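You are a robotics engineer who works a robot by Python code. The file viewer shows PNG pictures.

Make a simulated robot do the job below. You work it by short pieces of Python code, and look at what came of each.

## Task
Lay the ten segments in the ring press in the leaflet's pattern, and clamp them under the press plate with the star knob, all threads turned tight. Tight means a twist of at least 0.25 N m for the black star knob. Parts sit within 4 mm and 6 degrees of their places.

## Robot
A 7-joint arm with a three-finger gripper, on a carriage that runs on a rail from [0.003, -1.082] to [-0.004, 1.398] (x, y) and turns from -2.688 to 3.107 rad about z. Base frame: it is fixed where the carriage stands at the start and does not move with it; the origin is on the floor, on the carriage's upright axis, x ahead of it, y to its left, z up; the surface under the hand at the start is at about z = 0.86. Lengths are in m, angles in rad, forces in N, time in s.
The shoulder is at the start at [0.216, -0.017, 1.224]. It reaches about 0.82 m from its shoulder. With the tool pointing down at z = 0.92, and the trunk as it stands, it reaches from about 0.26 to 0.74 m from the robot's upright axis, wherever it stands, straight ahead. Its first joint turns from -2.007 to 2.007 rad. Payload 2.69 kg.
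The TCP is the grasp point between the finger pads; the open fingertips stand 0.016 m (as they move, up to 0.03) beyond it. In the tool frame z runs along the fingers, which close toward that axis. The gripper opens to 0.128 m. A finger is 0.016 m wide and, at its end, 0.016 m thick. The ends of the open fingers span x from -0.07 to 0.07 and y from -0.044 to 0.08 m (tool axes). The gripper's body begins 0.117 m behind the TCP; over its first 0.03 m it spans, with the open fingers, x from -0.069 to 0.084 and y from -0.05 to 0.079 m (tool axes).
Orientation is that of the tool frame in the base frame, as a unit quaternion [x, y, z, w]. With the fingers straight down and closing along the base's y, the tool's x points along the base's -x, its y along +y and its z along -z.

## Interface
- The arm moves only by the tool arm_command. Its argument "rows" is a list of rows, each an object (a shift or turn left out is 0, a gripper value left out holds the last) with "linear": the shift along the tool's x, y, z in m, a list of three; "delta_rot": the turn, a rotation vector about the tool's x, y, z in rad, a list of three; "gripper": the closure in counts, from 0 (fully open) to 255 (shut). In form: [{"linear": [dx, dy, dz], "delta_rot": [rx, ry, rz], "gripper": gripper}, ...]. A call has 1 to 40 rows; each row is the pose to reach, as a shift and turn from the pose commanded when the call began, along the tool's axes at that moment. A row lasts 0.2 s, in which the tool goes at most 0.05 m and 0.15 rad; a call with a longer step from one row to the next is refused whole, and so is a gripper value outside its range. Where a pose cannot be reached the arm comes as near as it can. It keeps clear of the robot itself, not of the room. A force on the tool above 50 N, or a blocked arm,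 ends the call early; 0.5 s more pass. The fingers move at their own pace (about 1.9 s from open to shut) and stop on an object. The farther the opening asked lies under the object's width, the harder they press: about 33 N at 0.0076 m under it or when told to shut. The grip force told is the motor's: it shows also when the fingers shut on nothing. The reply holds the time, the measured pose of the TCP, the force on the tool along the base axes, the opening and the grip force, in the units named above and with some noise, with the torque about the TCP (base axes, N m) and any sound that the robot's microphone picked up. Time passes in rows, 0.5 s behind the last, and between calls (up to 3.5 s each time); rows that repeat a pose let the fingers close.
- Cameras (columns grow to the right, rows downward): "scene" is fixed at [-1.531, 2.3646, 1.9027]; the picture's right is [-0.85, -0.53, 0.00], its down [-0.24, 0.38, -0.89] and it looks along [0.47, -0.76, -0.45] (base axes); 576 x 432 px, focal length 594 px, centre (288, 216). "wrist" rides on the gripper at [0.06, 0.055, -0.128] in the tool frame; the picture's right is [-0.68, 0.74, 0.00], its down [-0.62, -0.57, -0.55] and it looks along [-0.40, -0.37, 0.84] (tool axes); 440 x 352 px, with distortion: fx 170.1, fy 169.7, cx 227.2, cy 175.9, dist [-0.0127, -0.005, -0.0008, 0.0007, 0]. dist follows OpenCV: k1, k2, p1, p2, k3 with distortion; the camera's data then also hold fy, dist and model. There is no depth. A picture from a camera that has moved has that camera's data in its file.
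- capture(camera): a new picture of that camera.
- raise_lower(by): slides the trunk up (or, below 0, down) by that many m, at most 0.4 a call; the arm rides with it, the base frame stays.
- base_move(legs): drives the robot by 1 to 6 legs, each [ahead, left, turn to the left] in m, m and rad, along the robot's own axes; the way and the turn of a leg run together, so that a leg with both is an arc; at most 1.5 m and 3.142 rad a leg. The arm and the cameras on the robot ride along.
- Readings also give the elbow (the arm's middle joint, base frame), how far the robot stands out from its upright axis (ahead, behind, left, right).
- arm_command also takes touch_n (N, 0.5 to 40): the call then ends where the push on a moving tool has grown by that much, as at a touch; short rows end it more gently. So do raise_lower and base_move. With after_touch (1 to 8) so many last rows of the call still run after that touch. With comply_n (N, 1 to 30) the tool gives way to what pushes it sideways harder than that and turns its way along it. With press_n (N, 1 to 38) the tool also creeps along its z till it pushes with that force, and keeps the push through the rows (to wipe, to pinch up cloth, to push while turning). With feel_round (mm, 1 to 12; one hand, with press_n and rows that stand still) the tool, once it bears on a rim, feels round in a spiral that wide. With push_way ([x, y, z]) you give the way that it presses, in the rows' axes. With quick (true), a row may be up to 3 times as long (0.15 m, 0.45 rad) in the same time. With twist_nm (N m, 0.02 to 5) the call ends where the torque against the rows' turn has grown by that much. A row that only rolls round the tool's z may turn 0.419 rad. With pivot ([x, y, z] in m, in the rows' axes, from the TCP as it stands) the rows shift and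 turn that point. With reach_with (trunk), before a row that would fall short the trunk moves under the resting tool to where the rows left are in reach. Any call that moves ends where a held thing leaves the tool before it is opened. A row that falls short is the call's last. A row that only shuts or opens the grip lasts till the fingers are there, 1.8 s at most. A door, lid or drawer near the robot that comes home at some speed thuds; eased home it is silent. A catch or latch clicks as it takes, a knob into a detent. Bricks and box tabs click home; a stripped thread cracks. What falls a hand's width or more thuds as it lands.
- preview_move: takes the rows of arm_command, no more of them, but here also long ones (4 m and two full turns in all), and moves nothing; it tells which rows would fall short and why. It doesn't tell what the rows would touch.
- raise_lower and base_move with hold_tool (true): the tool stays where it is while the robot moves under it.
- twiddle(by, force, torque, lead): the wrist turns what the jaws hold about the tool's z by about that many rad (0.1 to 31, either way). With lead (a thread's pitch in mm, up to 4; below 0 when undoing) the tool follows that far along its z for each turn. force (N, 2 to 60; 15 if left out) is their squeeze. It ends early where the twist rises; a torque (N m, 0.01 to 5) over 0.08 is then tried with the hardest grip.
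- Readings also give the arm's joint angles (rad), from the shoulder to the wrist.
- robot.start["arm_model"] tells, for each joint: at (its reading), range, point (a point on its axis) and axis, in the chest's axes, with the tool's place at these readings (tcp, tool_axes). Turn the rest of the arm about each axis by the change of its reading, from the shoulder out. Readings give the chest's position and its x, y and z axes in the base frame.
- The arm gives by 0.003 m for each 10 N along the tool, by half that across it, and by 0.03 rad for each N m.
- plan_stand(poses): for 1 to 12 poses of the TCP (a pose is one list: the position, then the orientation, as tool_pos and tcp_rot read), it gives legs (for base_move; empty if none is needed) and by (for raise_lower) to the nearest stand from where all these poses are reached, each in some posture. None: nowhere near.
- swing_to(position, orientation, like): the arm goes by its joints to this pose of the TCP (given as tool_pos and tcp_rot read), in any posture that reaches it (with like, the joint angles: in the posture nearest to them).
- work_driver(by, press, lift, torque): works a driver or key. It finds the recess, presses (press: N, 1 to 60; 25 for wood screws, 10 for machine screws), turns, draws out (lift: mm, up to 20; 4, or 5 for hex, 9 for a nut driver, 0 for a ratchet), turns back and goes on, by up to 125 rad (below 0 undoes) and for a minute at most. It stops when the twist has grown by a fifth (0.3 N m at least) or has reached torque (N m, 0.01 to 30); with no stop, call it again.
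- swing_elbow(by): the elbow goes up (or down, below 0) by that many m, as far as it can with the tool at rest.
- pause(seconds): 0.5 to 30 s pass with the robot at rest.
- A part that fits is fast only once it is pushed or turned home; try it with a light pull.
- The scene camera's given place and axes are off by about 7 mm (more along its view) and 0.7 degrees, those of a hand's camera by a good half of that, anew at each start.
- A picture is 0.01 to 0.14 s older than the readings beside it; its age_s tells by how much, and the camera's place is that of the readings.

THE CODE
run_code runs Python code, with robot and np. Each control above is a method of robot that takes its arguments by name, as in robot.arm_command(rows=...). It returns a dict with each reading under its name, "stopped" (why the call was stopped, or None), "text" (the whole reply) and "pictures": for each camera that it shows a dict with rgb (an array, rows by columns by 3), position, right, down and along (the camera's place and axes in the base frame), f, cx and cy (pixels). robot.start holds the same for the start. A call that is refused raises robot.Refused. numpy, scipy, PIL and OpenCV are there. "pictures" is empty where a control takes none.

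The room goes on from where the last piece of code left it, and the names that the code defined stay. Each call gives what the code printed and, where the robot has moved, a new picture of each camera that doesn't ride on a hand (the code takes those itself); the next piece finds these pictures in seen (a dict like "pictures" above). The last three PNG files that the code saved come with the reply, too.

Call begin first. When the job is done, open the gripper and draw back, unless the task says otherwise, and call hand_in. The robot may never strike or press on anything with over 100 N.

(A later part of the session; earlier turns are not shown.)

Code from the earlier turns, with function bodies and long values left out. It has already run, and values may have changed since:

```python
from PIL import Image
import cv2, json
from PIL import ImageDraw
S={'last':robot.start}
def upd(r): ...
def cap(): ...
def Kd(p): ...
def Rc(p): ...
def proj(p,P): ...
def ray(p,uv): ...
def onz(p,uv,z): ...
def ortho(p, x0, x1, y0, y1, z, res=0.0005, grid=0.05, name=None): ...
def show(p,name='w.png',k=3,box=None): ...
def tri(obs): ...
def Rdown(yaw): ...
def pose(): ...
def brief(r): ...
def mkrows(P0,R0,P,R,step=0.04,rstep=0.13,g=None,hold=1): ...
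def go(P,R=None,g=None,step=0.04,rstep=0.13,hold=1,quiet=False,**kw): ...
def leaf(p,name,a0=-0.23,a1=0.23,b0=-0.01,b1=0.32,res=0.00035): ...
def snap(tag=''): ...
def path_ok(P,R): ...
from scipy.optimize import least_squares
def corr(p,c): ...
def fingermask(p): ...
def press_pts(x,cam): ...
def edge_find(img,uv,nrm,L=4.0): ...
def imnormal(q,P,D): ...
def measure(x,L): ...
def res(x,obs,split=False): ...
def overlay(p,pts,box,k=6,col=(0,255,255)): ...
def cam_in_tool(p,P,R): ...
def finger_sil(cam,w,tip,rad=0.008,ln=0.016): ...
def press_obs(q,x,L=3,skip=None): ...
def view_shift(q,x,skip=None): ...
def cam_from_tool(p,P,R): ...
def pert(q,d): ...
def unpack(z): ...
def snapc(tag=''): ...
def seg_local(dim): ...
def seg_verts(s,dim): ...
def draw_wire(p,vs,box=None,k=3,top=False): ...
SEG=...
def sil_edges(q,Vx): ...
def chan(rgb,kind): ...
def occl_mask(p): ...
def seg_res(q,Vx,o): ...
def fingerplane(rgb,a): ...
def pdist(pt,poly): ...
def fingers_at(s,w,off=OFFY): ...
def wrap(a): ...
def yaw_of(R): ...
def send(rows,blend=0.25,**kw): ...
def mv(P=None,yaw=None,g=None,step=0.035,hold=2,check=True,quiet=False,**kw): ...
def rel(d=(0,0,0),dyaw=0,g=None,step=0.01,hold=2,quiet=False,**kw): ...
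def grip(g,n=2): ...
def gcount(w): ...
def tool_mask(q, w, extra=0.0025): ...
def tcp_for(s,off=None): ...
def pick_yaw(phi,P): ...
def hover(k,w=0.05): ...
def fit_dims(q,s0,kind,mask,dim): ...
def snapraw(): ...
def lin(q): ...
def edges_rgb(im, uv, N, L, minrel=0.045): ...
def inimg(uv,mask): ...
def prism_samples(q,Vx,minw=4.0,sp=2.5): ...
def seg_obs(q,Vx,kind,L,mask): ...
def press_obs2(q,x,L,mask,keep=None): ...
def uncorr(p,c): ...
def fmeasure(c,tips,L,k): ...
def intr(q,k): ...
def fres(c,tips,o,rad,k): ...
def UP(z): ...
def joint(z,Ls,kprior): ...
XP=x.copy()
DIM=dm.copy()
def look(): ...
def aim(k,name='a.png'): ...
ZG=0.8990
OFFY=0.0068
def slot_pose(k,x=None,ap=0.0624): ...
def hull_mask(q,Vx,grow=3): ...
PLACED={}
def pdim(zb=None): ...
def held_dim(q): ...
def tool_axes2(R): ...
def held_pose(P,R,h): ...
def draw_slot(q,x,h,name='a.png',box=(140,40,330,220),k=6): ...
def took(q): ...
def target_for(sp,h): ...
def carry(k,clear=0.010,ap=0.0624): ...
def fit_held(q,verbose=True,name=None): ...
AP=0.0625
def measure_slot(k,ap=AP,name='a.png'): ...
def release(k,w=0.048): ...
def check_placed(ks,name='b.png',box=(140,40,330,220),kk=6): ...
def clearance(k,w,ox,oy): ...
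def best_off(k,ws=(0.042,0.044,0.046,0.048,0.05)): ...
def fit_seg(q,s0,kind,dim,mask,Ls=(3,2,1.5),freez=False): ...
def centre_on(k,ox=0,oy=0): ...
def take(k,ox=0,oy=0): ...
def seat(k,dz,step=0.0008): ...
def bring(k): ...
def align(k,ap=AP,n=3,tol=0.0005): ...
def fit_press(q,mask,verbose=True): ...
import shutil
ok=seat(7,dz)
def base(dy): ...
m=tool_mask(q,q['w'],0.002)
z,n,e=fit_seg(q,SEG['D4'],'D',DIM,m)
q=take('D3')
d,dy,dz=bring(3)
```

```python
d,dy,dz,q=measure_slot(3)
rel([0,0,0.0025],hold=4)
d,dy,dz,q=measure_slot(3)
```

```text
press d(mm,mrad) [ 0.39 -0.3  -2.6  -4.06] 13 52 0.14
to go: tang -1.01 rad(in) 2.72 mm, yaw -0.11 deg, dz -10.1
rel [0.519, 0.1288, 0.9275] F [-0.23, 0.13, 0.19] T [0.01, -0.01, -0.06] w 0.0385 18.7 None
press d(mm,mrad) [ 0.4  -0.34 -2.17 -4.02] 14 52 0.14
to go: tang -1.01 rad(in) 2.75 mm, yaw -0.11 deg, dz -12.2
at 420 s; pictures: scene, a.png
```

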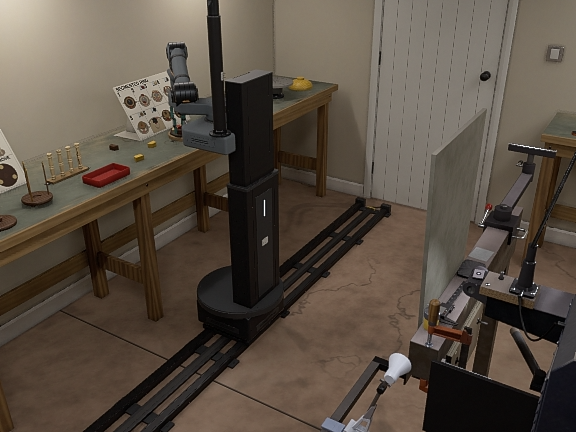

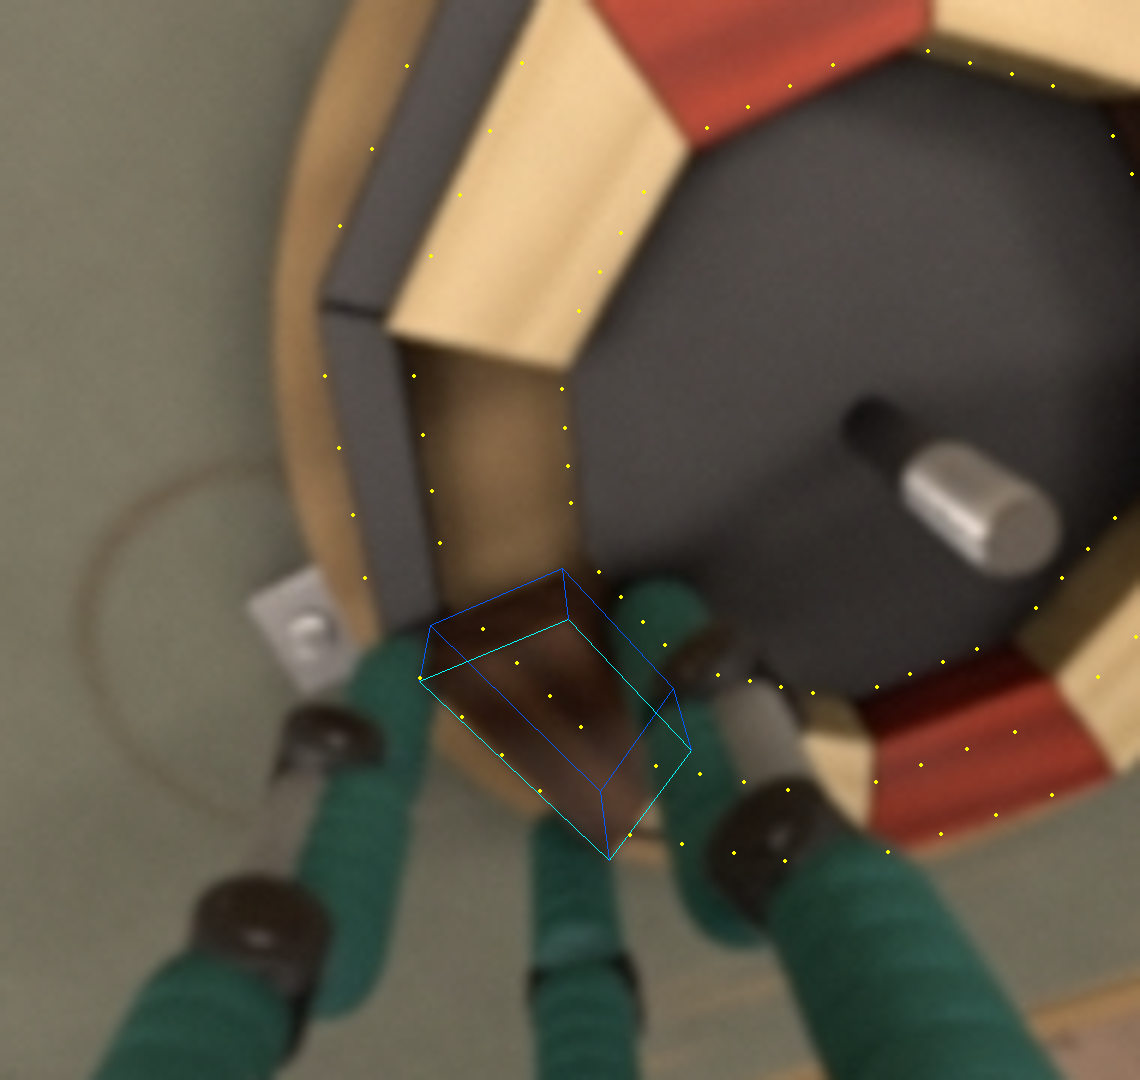

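```python
ZPR=[-0.0006,0.0002]
def fit_press(q,mask,verbose=True):
    d=np.zeros(4)
    def xx(d):
        x=XP.copy(); x[:3]+=d[[0,1,3]]; x[[3,4,6]]+=d[2]; return x
    rod=np.array([[XP[0]+a,XP[1]+b,z] for a in(-.005,.005) for b in(-.005,.005) for z in (0.885,0.95)])
    m0=mask|hull_mask(q,rod,3); m1=m0.copy()
    for k,s_ in PLACED.items(): m1=m1|hull_mask(q,seg_verts(s_,pdim()),3)
    ks=[k for k in PLACED if k in(1,4,6,9)]
    def VS(d):
        x=xx(d); return np.concatenate([seg_verts(slot_pose(k,x,AP),pdim(x[3])) for k in ks])
    for L in (3,2,1.5):
        idx,E,N=press_obs2(q,xx(d),L,m1)
        vs=VS(d); oo=[]
        for n_ in range(len(ks)):
            o=seg_obs(q,vs[8*n_:8*n_+8],'',L,m0); o=o[(o[:,0]>=4)&(o[:,1]>=4)][::3]; o[:,:2]+=8*n_; oo.append(o)
        oo=np.concatenate(oo)
        cam=q['position']
        s=least_squares(lambda d:np.r_[((proj(q,press_pts(xx(d),cam)[0][idx])-E)*N).sum(1)/0.5,seg_res(q,VS(d),oo)/0.8,d[3]/0.01,(d[2]-ZPR[0])/ZPR[1]],d,loss='soft_l1',f_scale=1.0,x_scale=[.001,.001,.001,.01]); d=s.x
    if verbose: print('press d(mm,mrad)',np.round(d*1000,2),len(idx),len(oo),round(float(np.median(np.abs(s.fun))*0.5),2))
    return xx(d)
d,dy,dz=align(3)
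```

```text
press d(mm,mrad) [ 0.5  -0.38 -1.31 -1.2 ] 17 52 0.19
to go: tang -1.13 rad(in) 2.83 mm, yaw 0.05 deg, dz -11.3
press d(mm,mrad) [ 0.12 -0.69 -2.2  -0.75] 17 53 0.2
to go: tang -0.58 rad(in) 0.40 mm, yaw 0.03 deg, dz -12.2
press d(mm,mrad) [ 0.68 -0.45 -2.21 -1.1 ] 18 52 0.18
to go: tang 0.40 rad(in) 0.10 mm, yaw -0.01 deg, dz -12.2
at 423 s; pictures: scene, a.png
```

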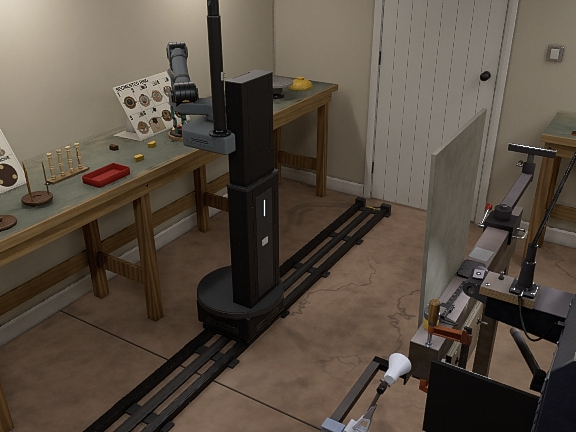

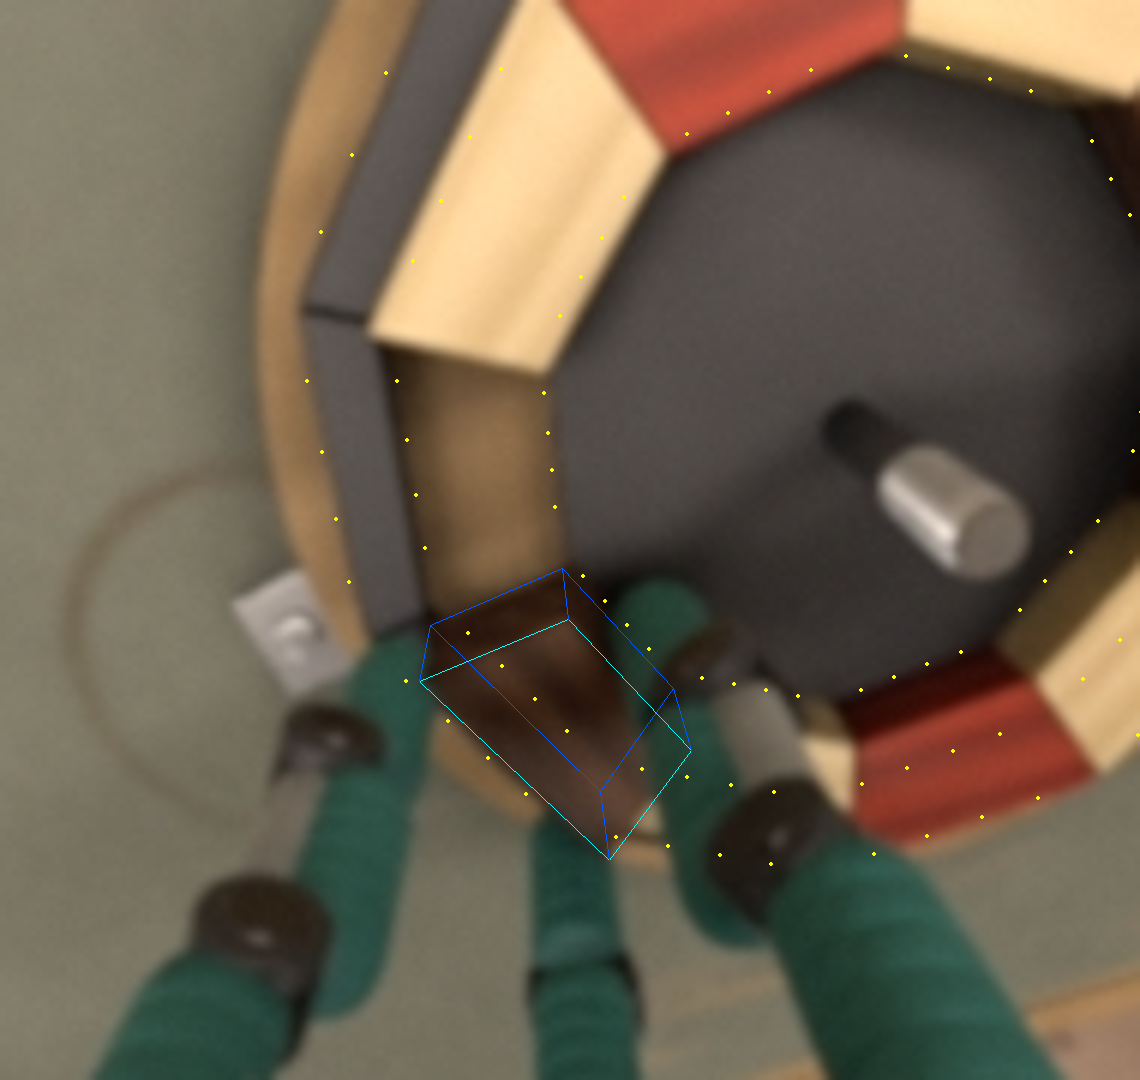

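```python
ZPR=[-0.001,0.002]
z_before=S['cmd'][0][2]
ok=seat(3,dz); print(ok,S['cmd'][0][2]-z_before,S['last']['tool_pos'])
```

```text
resync stopped in row 19: the force on the tool changed by as much as was asked; the commanded pose now lies on the row's line, as far along as the tool got 0.0039 0.002
seat F [-0.2, -1.1, 0.7] w 0.0385 touch
press d(mm,mrad) [ 0.68 -1.1  -2.11 -3.5 ] 19 56 0.19
to go: tang 0.57 rad(in) 0.29 mm, yaw -0.08 deg, dz -0.8
True -0.011299999999999977 [0.5185, 0.126, 0.9167]
at 427 s; pictures: scene, a.png
```

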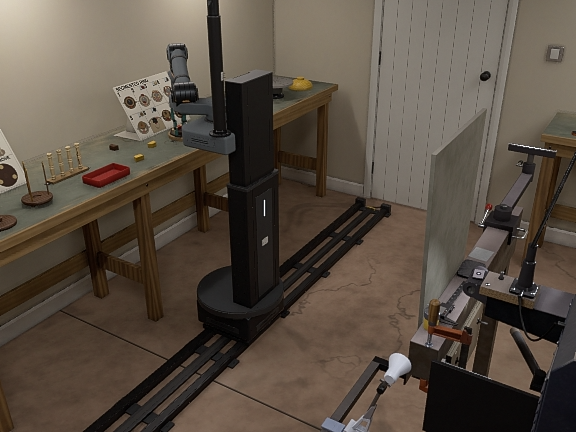

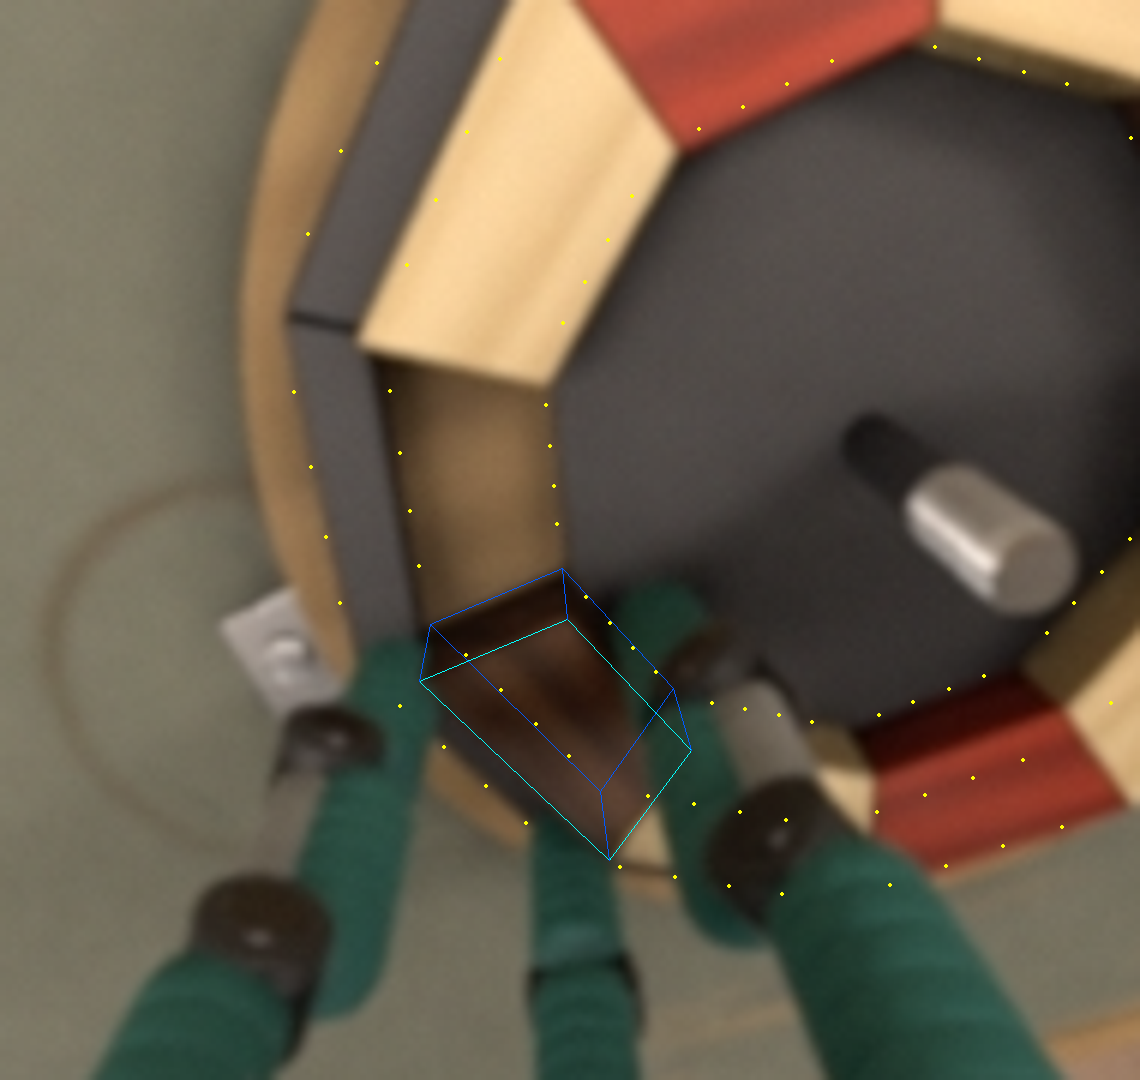

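```python
q=release(3); shutil.copy('b.png','c.png')
def bring(k):
    carry(k,clear=0.031,ap=AP+0.0035)
    d,dy,dz=align(k,AP+0.0035,3,0.0007)
    r=rel([0,0,dz+0.012],step=0.002,touch_n=3,hold=4)
    if r['stopped']: raise Exception('touched on the way down')
    return align(k)
q=hover('D4'); q=take('D4')
d,dy,dz=bring(2)
```

```text
press d(mm,mrad) [ 0.85 -1.22 -1.96 -1.18] 21 48 0.14
slot 3 tang -0.74 in -0.30 deg 0.99 32 0.13
mv [0.7108, 0.4161, 0.9322] yaw 0.026 F [0.0, 0.2, 0.0] w 0.0506 0.0 j [-0.227, 0.197, 1.187, 0.885, -0.351, 1.262, -0.344] None
D4 fit [0.7146 0.4225] 91.2 32 0.11 shift [1.5 0.6] -0.3
D4 fit [0.7137 0.4231] 90.3 48 0.16 shift [-0.9  0.6] -0.9
rel [0.715, 0.4166, 0.8981] F [0.6, 0.04, 0.1] T [0.01, 0.02, 0.0] w 0.0506 0.1 None
D4 fit [0.7132 0.423 ] 91.0 48 0.09 shift [-0.5 -0.1] 0.7
grip 0.0385 19.0 [0.3, 0.9, -0.5]
held x,y,drop(mm) [-0.19  6.8  35.09] deg 0.2 32 0.16 drop0 34.8
mv [0.5645, 0.1304, 0.9496] yaw -3.455 F [0.8, 0.0, 0.0] w 0.0385 19.0 j [-0.506, 1.211, 1.059, 1.108, -0.311, 1.145, 2.438] None
press d(mm,mrad) [-0.49 -1.28 -1.64 -6.12] 11 55 0.21
to go: tang -0.19 rad(in) 1.60 mm, yaw -0.44 deg, dz -32.8
press d(mm,mrad) [-0.17 -1.14 -1.71 -3.88] 12 55 0.17
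to go: tang 0.08 rad(in) -0.10 mm, yaw 0.09 deg, dz -32.8
rel [0.5622, 0.1301, 0.9279] F [-0.02, 0.12, -0.52] T [-0.01, 0.03, 0.0] w 0.0385 18.4 None
press d(mm,mrad) [-0.28 -1.09 -1.87 -1.3 ] 9 55 0.17
to go: tang -0.21 rad(in) 3.38 mm, yaw 0.24 deg, dz -12.2
press d(mm,mrad) [-0.16 -1.16 -1.76  1.18] 9 57 0.15
to go: tang -0.04 rad(in) 0.30 mm, yaw 0.16 deg, dz -12.1
at 464 s; pictures: scene, c.png, b.png, a.png
```

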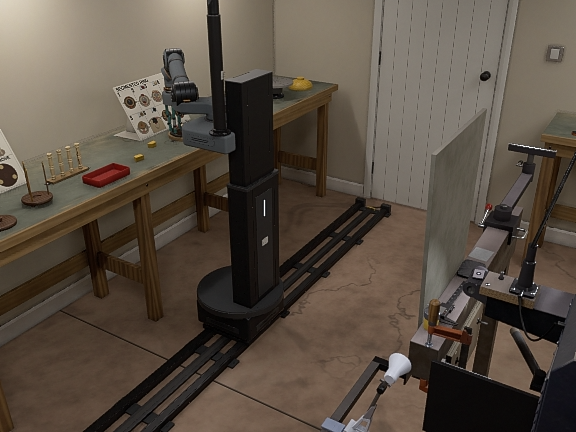

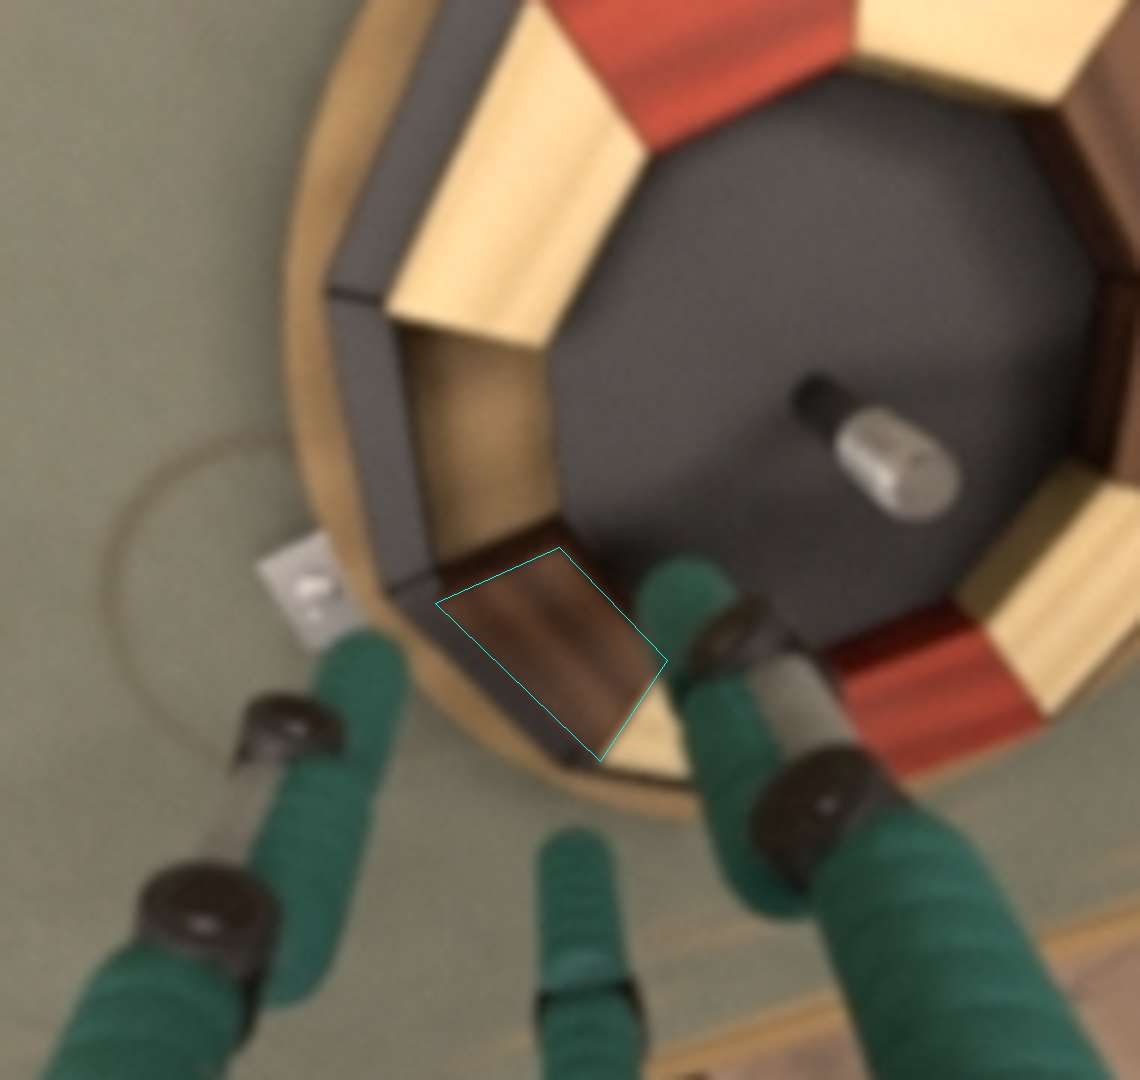

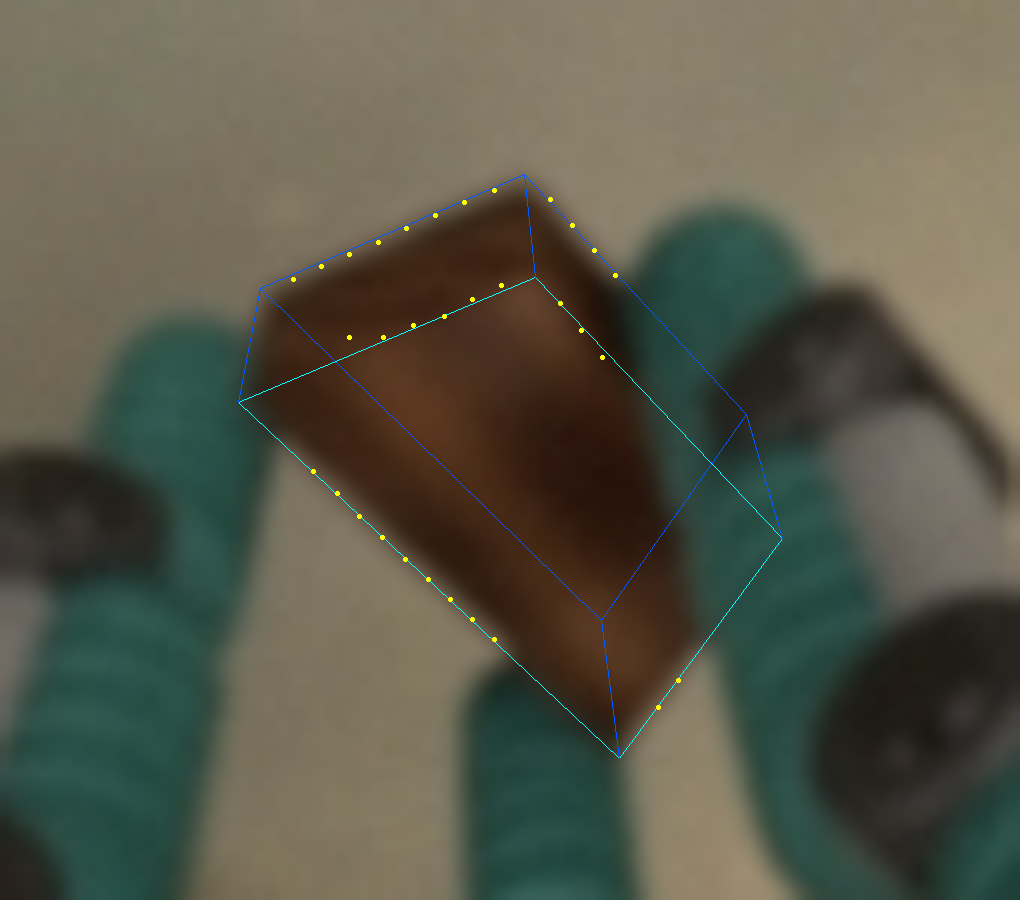

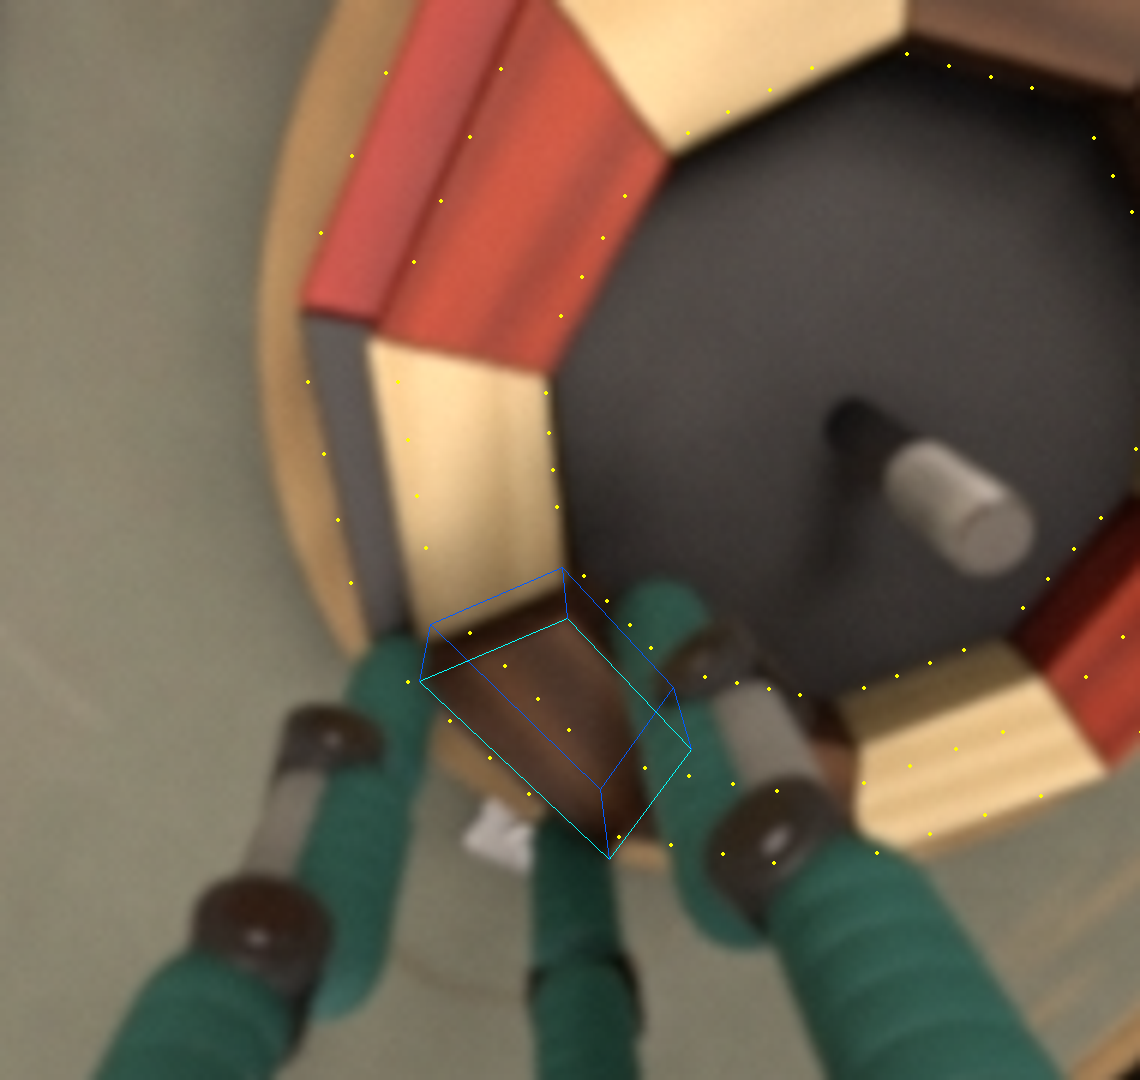

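```python
ok=seat(2,dz); print(S['last']['tool_pos'])
assert ok
q=release(2)
mv([*S['cmd'][0][:2],1.02],quiet=True,hold=0)
mv([0.54,0.30,1.02],0.75,quiet=True,hold=1)
base(-0.39)
mv([0.56,0.06,1.0],0.75,g=0,hold=4)
q=look(); x=fit_press(q,tool_mask(q,q['w'],0.003)); QR=[q]
draw_wire(q,[],(130,10,330,200),6).save('a.png')
```

```text
resync stopped in row 18: the force on the tool changed by as much as was asked; the commanded pose now lies on the row's line, as far along as the tool got 0.0038 0.006
seat F [0.0, 0.1, 0.3] w 0.0385 touch
press d(mm,mrad) [ 0.48 -0.4  -2.11 -0.94] 6 60 0.09
to go: tang 0.42 rad(in) -0.13 mm, yaw -0.02 deg, dz -1.2
[0.5611, 0.1265, 0.9172]
press d(mm,mrad) [ 0.6  -0.94 -1.25  0.35] 16 50 0.21
slot 2 tang 1.47 in 0.42 deg 1.61 22 0.21
[0.5417, -0.0866, 1.0201] [0.0011, -0.0273, 0.003] None
mv [0.5598, 0.0601, 1.0016] yaw 0.750 F [-0.9, 0.1, 0.3] w 0.1279 0.0 j [-0.627, 0.649, 0.602, 1.817, -0.218, 0.843, -0.988] None
press d(mm,mrad) [ 1.81 -2.14 -2.98 -0.71] 21 36 0.21
at 484 s; pictures: scene, b.png, a.png
```

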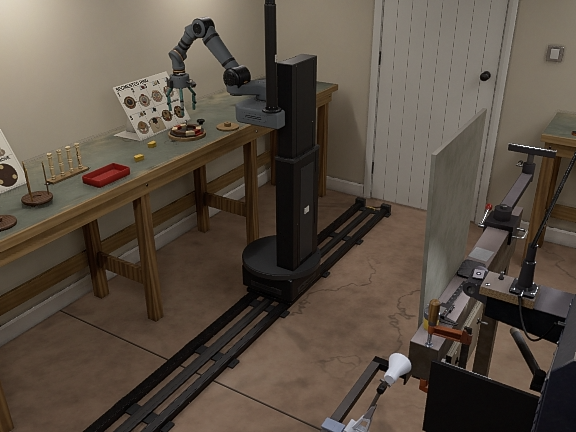

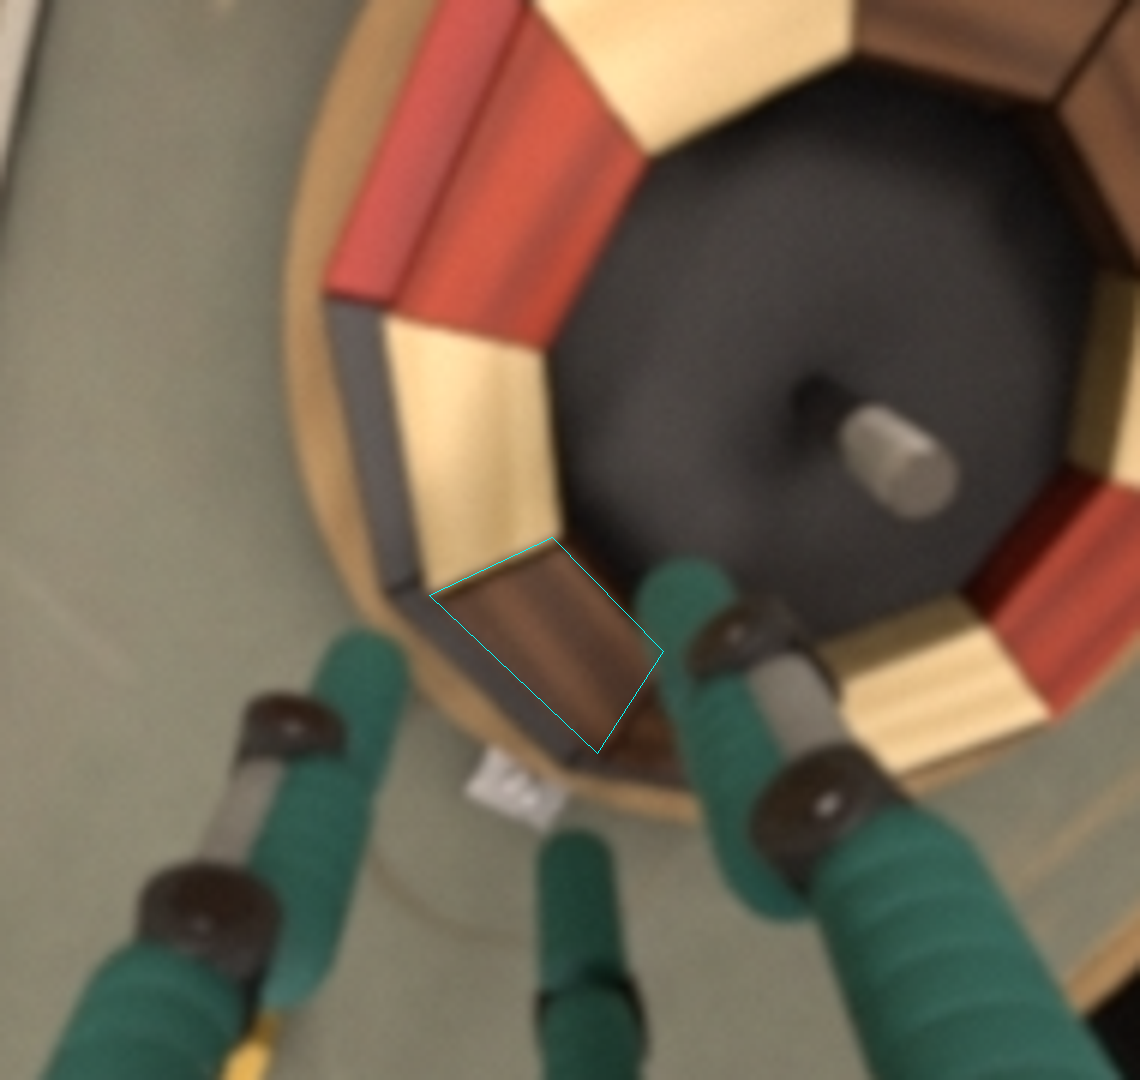

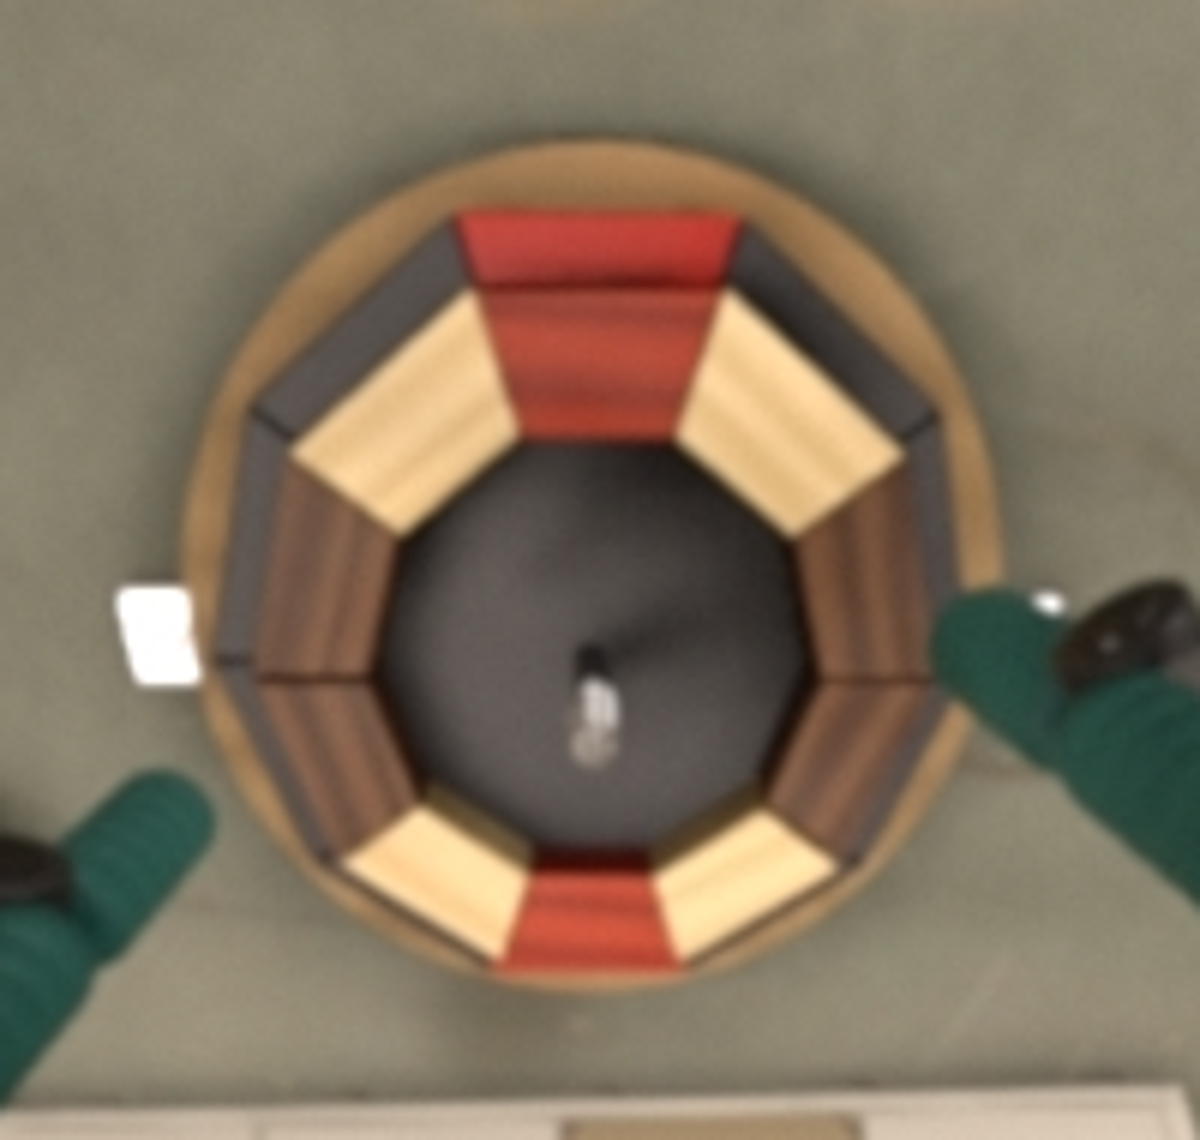

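```python
PK=[]
def shot():
    q=look(); PK.append(q); return q
for P,yw in [([0.52,-0.05,0.985],2.32),([0.46,-0.15,0.97],0.75),([0.42,-0.15,0.97],-1.6),([0.58,-0.13,0.96],-2.4),([0.60,-0.137,0.96],0.3),([0.53,-0.10,0.97],-0.8)]:
    mv(P,yw,hold=4); shot()
ims=[q['rgb'] for q in PK]
Image.fromarray(np.vstack([np.hstack(ims[:3]),np.hstack(ims[3:])])).resize((1980,1056),Image.BICUBIC).save('w.png')
show(PK[0],'a.png',6,(130,90,330,260))
```

```text
mv [0.5189, -0.0493, 0.9863] yaw 2.319 F [0.4, 0.4, 0.0] w 0.1279 0.0 j [-0.293, 0.524, 0.506, 2.115, -0.145, 0.604, -2.704] None
mv [0.4598, -0.1498, 0.9711] yaw 0.749 F [-0.1, -0.2, -0.1] w 0.1279 0.0 j [-0.3, 0.904, 0.518, 2.199, -0.124, 0.487, -1.47] None
mv [0.4189, -0.1494, 0.9706] yaw -1.599 F [-0.1, -0.8, -0.4] w 0.1279 0.2 j [-0.559, 1.304, 0.531, 2.175, -0.131, 0.503, 0.733] None
mv [0.5793, -0.1298, 0.9594] yaw -2.399 F [-0.9, -0.5, 0.3] w 0.1279 0.0 j [-0.492, 0.932, 0.833, 1.552, -0.237, 0.888, 1.731] None
mv [0.5989, -0.1357, 0.9596] yaw 0.300 F [-0.4, 0.2, 0.2] w 0.1279 0.1 j [-0.161, 0.504, 0.794, 1.637, -0.22, 0.826, -0.85] None
mv [0.5305, -0.1002, 0.9699] yaw -0.801 F [-0.5, 0.0, -0.2] w 0.1279 0.1 j [-0.415, 0.819, 0.639, 1.936, -0.175, 0.658, 0.239] None
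at 505 s; pictures: scene, w.png, a.png
```

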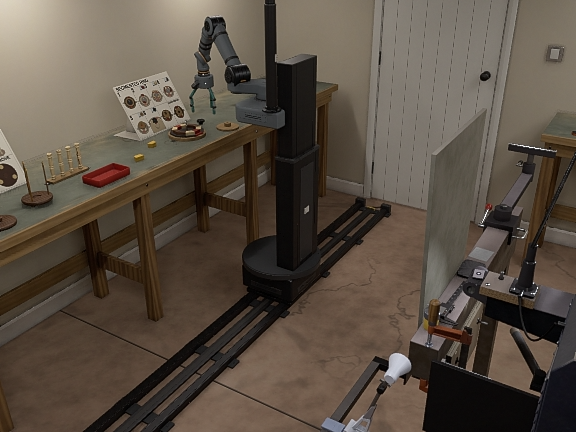

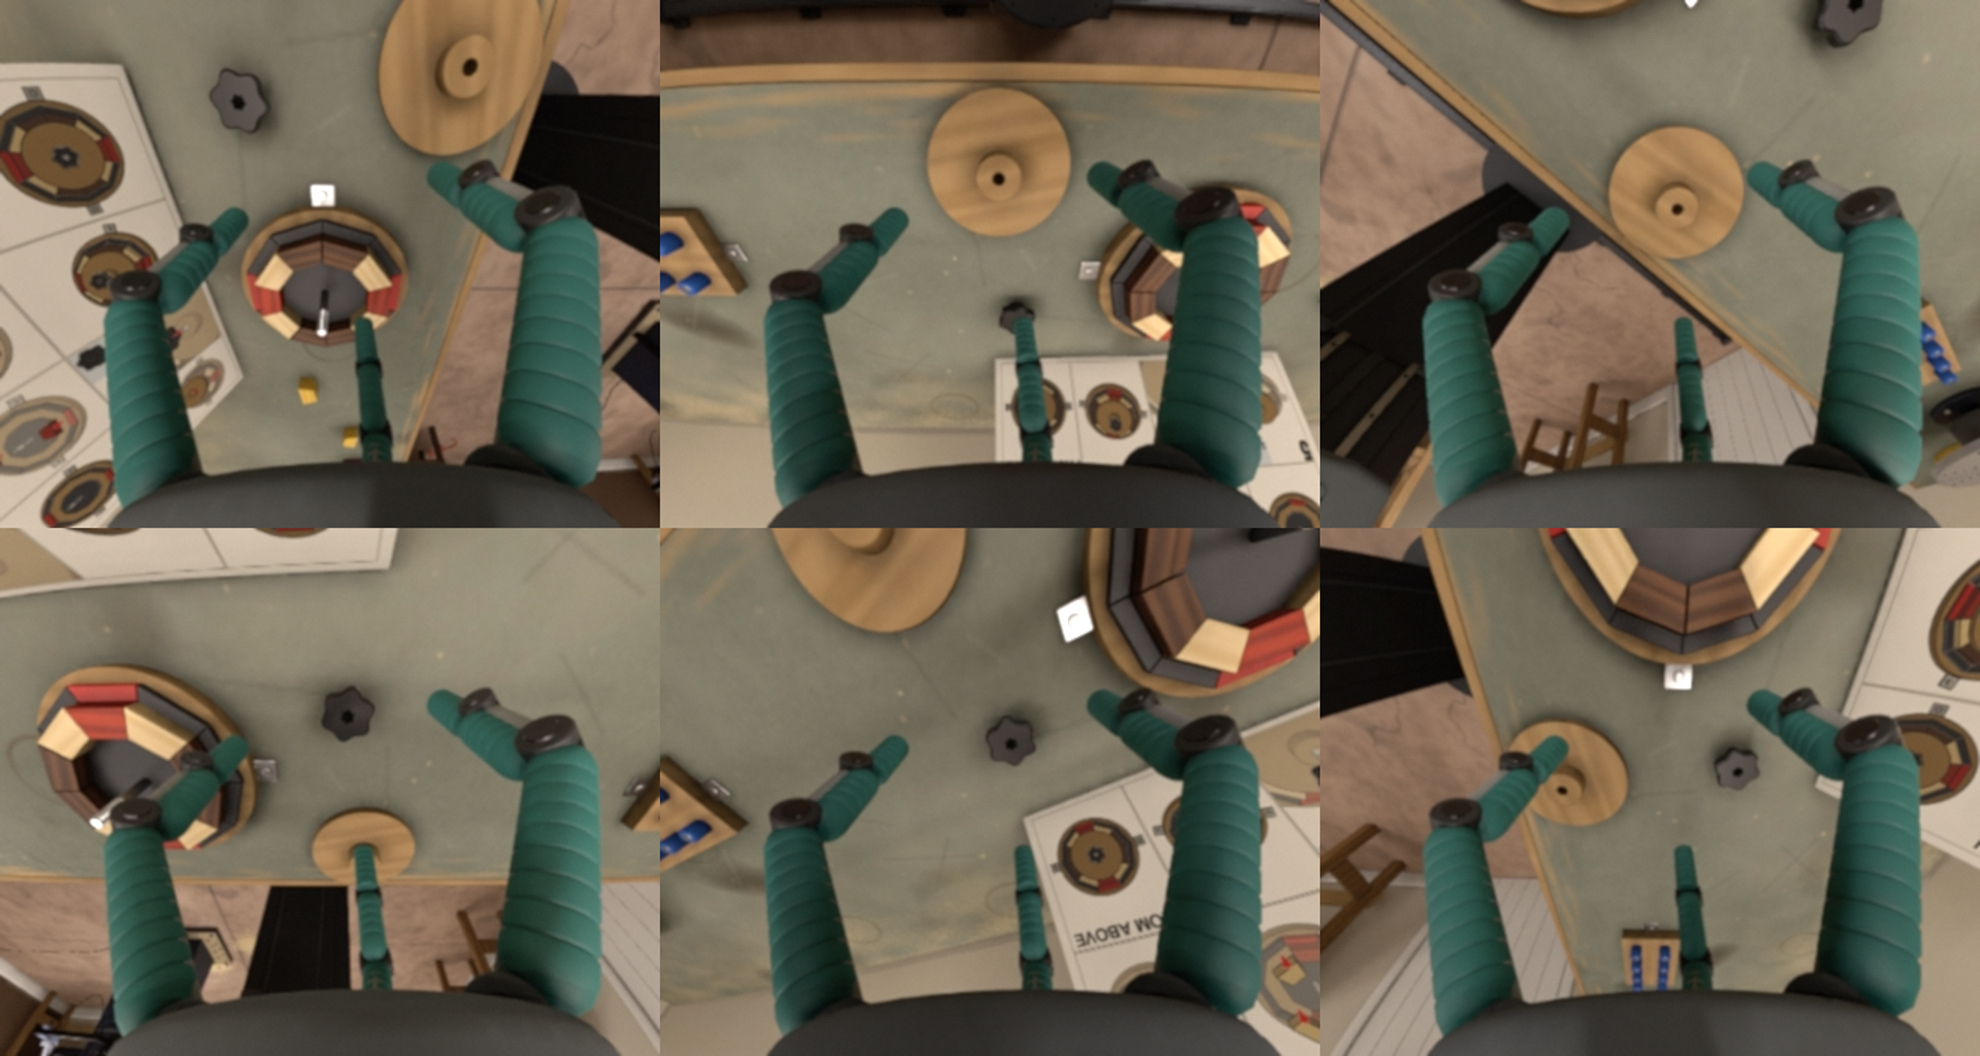

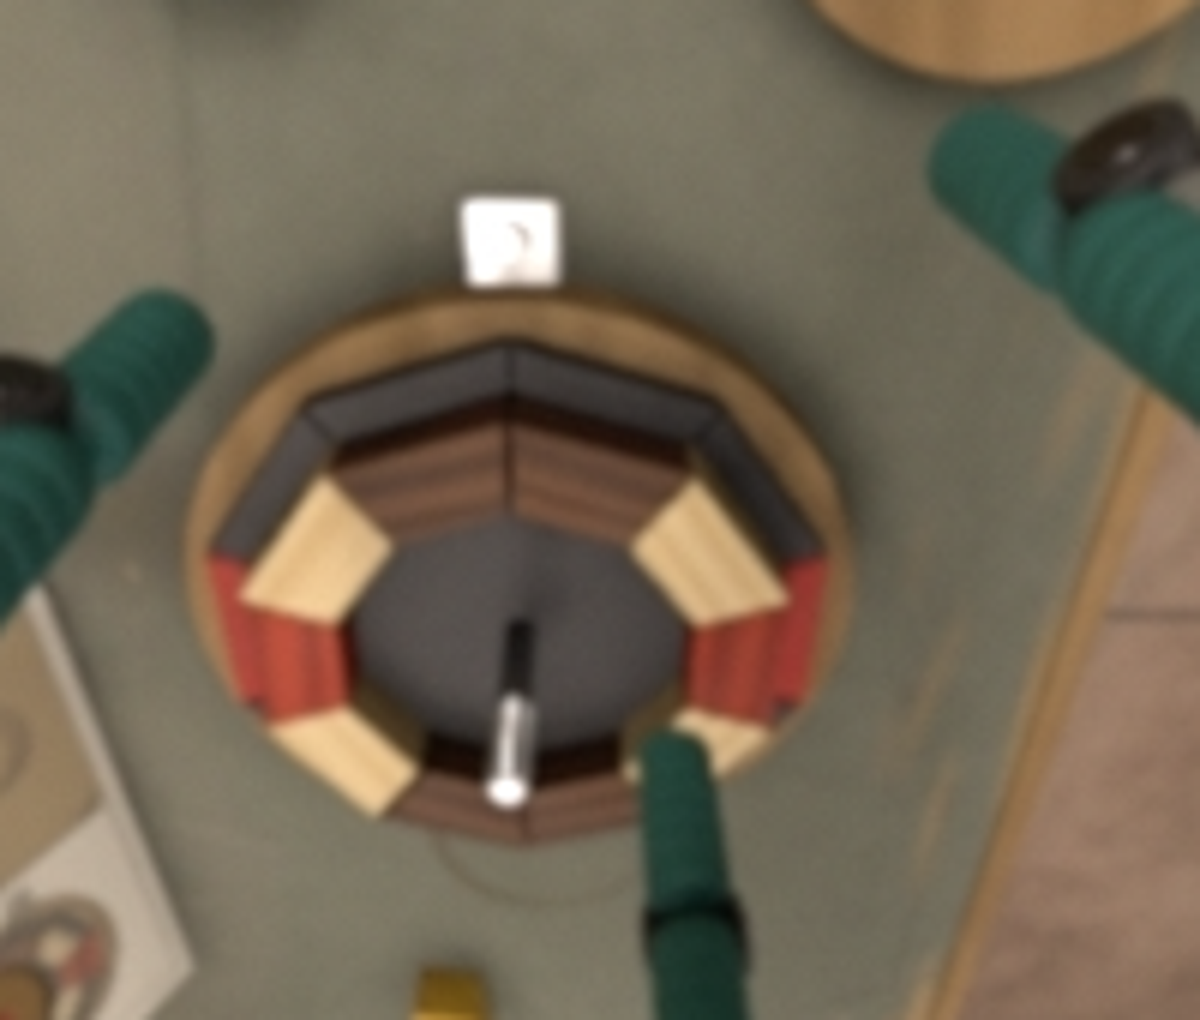

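```python
def circ(c,r,z,n=36):
    a=np.arange(n)*2*np.pi/n; e=np.c_[np.cos(a),np.sin(a),np.zeros(n)]
    return np.array([c[0],c[1],z])+e*r,np.c_[-e[:,1],e[:,0],e[:,2],e]
def circ_obs(q,c,r,z,L,mask,side='far',n=36):
    P,D=circ(c,r,z,n); uv,N=imnormal(q,P,D); k=inimg(uv,mask)
    f=((q['position']-P)*D[:,3:]).sum(1)
    if side=='far': k&=f<0.004
    if side=='near': k&=f>0.03
    idx=np.where(k)[0]
    if len(idx)==0: return idx,np.zeros((0,2)),np.zeros((0,2))
    E,ok=edges_rgb(lin(q),uv[idx],N[idx],L); return idx[ok],E[ok],N[idx][ok]
def circ_res(q,c,r,z,o,n=36):
    if len(o[0])==0: return np.zeros(0)
    return ((proj(q,circ(c,r,z,n)[0][o[0]])-o[1])*o[2]).sum(1)
def draw_circs(q,cs,box,k=6,name=None):
    I=draw_wire(q,[],box,k); D=ImageDraw.Draw(I)
    for c,r,z in cs:
        for u,v in proj(q,circ(c,r,z,36)[0]):
            u=(u-box[0]+0.5)*k;v=(v-box[1]+0.5)*k; D.ellipse([u-1,v-1,u+1,v+1],fill='cyan')
    if name: I.save(name)
    return I
def blob(q,uv,R=9,sign=-1):
    a=cv2.GaussianBlur(q['rgb'].astype(float).mean(2),(0,0),1.0)*sign
    x0_,y0_=int(uv[0])-R,int(uv[1])-R; sub=a[y0_:y0_+2*R+1,x0_:x0_+2*R+1]
    th=(sub.max()+np.median(sub))/2; m=np.clip(sub-th,0,None); yy,xx=np.mgrid[:2*R+1,:2*R+1]
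    return (x0_+(m*xx).sum()/m.sum(),y0_+(m*yy).sum()/m.sum())
hp=[(0,(469/1.5,67/1.5)),(1,((998-660)/1.5,178/1.5)),(2,((1677-1320)/1.5,209/1.5)),(5,((1562-1320)/1.5,(790-528)/1.5))]
Xh,e=tri([(PK[i],blob(PK[i],uv)) for i,uv in hp]); print('plate hole',Xh,np.round(e,4))
kp=[(0,(238/1.5,102/1.5)),(3,(347/1.5,(716-528)/1.5)),(4,((1011-660)/1.5,(744-528)/1.5)),(5,((1738-1320)/1.5,(771-528)/1.5))]
Xk,e=tri([(PK[i],blob(PK[i],uv,7)) for i,uv in kp]); print('knob hole',Xk,np.round(e,4))
z=np.r_[Xh[:2],0.063,0.874,0.0175,Xh[2],0.0055,np.zeros(3*6)]
MK=[tool_mask(q,q['w'],0.004)|occl_mask(q) for q in PK]
def shiftq(q,d): q=dict(q); q['position']=q['position']+d; return q
for q in PK: lin(q)
for L in (4,3,2,1.5):
    qs=[shiftq(q,d) for q,d in zip(PK,z[7:].reshape(-1,3))]
    ob=[(circ_obs(q,z[:2],z[2],z[3],L,m),circ_obs(q,z[:2],z[4],z[5],L,m,'all'),circ_obs(q,z[:2],z[6],z[5],min(L,2),m,'all',12)) for q,m in zip(qs,MK)]
    def f(z):
        out=[z[7:]/0.0008]
        for q,d,o in zip(PK,z[7:].reshape(-1,3),ob):
            q=shiftq(q,d); out+=[circ_res(q,z[:2],z[2],z[3],o[0])/0.5,circ_res(q,z[:2],z[4],z[5],o[1])/0.5,circ_res(q,z[:2],z[6],z[5],o[2],12)/0.5]
        return np.concatenate(out)
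    s=least_squares(f,z,loss='soft_l1',x_scale=0.001); z=s.x
print(np.round(z[:7],4),np.median(np.abs(s.fun))*0.5,np.round(z[7:].reshape(-1,3)*1000,1))
PL=z[:7].copy()
Is=[]
for i in (0,1,2,5):
    q=shiftq(PK[i],z[7:].reshape(-1,3)[i]); u=proj(q,Xh).astype(int); b=(u[0]-65,max(0,u[1]-65),u[0]+65,max(0,u[1]-65)+130)
    Is.append(np.array(draw_circs(q,[(z[:2],z[2],z[3]),(z[:2],z[4],z[5]),(z[:2],z[6],z[5]),(z[:2],z[4],z[3])],b,5)))
Image.fromarray(np.vstack([np.hstack(Is[:2]),np.hstack(Is[2:])])).save('a.png')
Is=[np.array(ortho(PK[i],Xk[0]-0.035,Xk[0]+0.035,Xk[1]-0.035,Xk[1]+0.035,Xk[2],res=0.000125,grid=0.01))[:560,:560] for i in (0,3,4,5)]
Image.fromarray(np.vstack([np.hstack(Is[:2]),np.hstack(Is[2:])])).save('b.png')
```

```text
plate hole [ 0.43050207 -0.15568616  0.89372554] [0.0007 0.0005 0.0002 0.0002]
knob hole [ 0.60315183 -0.13198801  0.88983732] [0.0007 0.0004 0.0004 0.0004]
[ 0.4305 -0.1553  0.0625  0.8745  0.0182  0.894   0.0054] 0.1402504868725023 [[-0.6  0.6 -0.2]
 [ 0.2 -0.2  0.2]
 [ 0.1 -0.1  0.3]
 [ 0.3  0.1 -0.2]
 [-0.2 -0.5  0.2]
 [ 0.1  0.  -0.1]]
at 505 s; pictures: a.png, b.png
```

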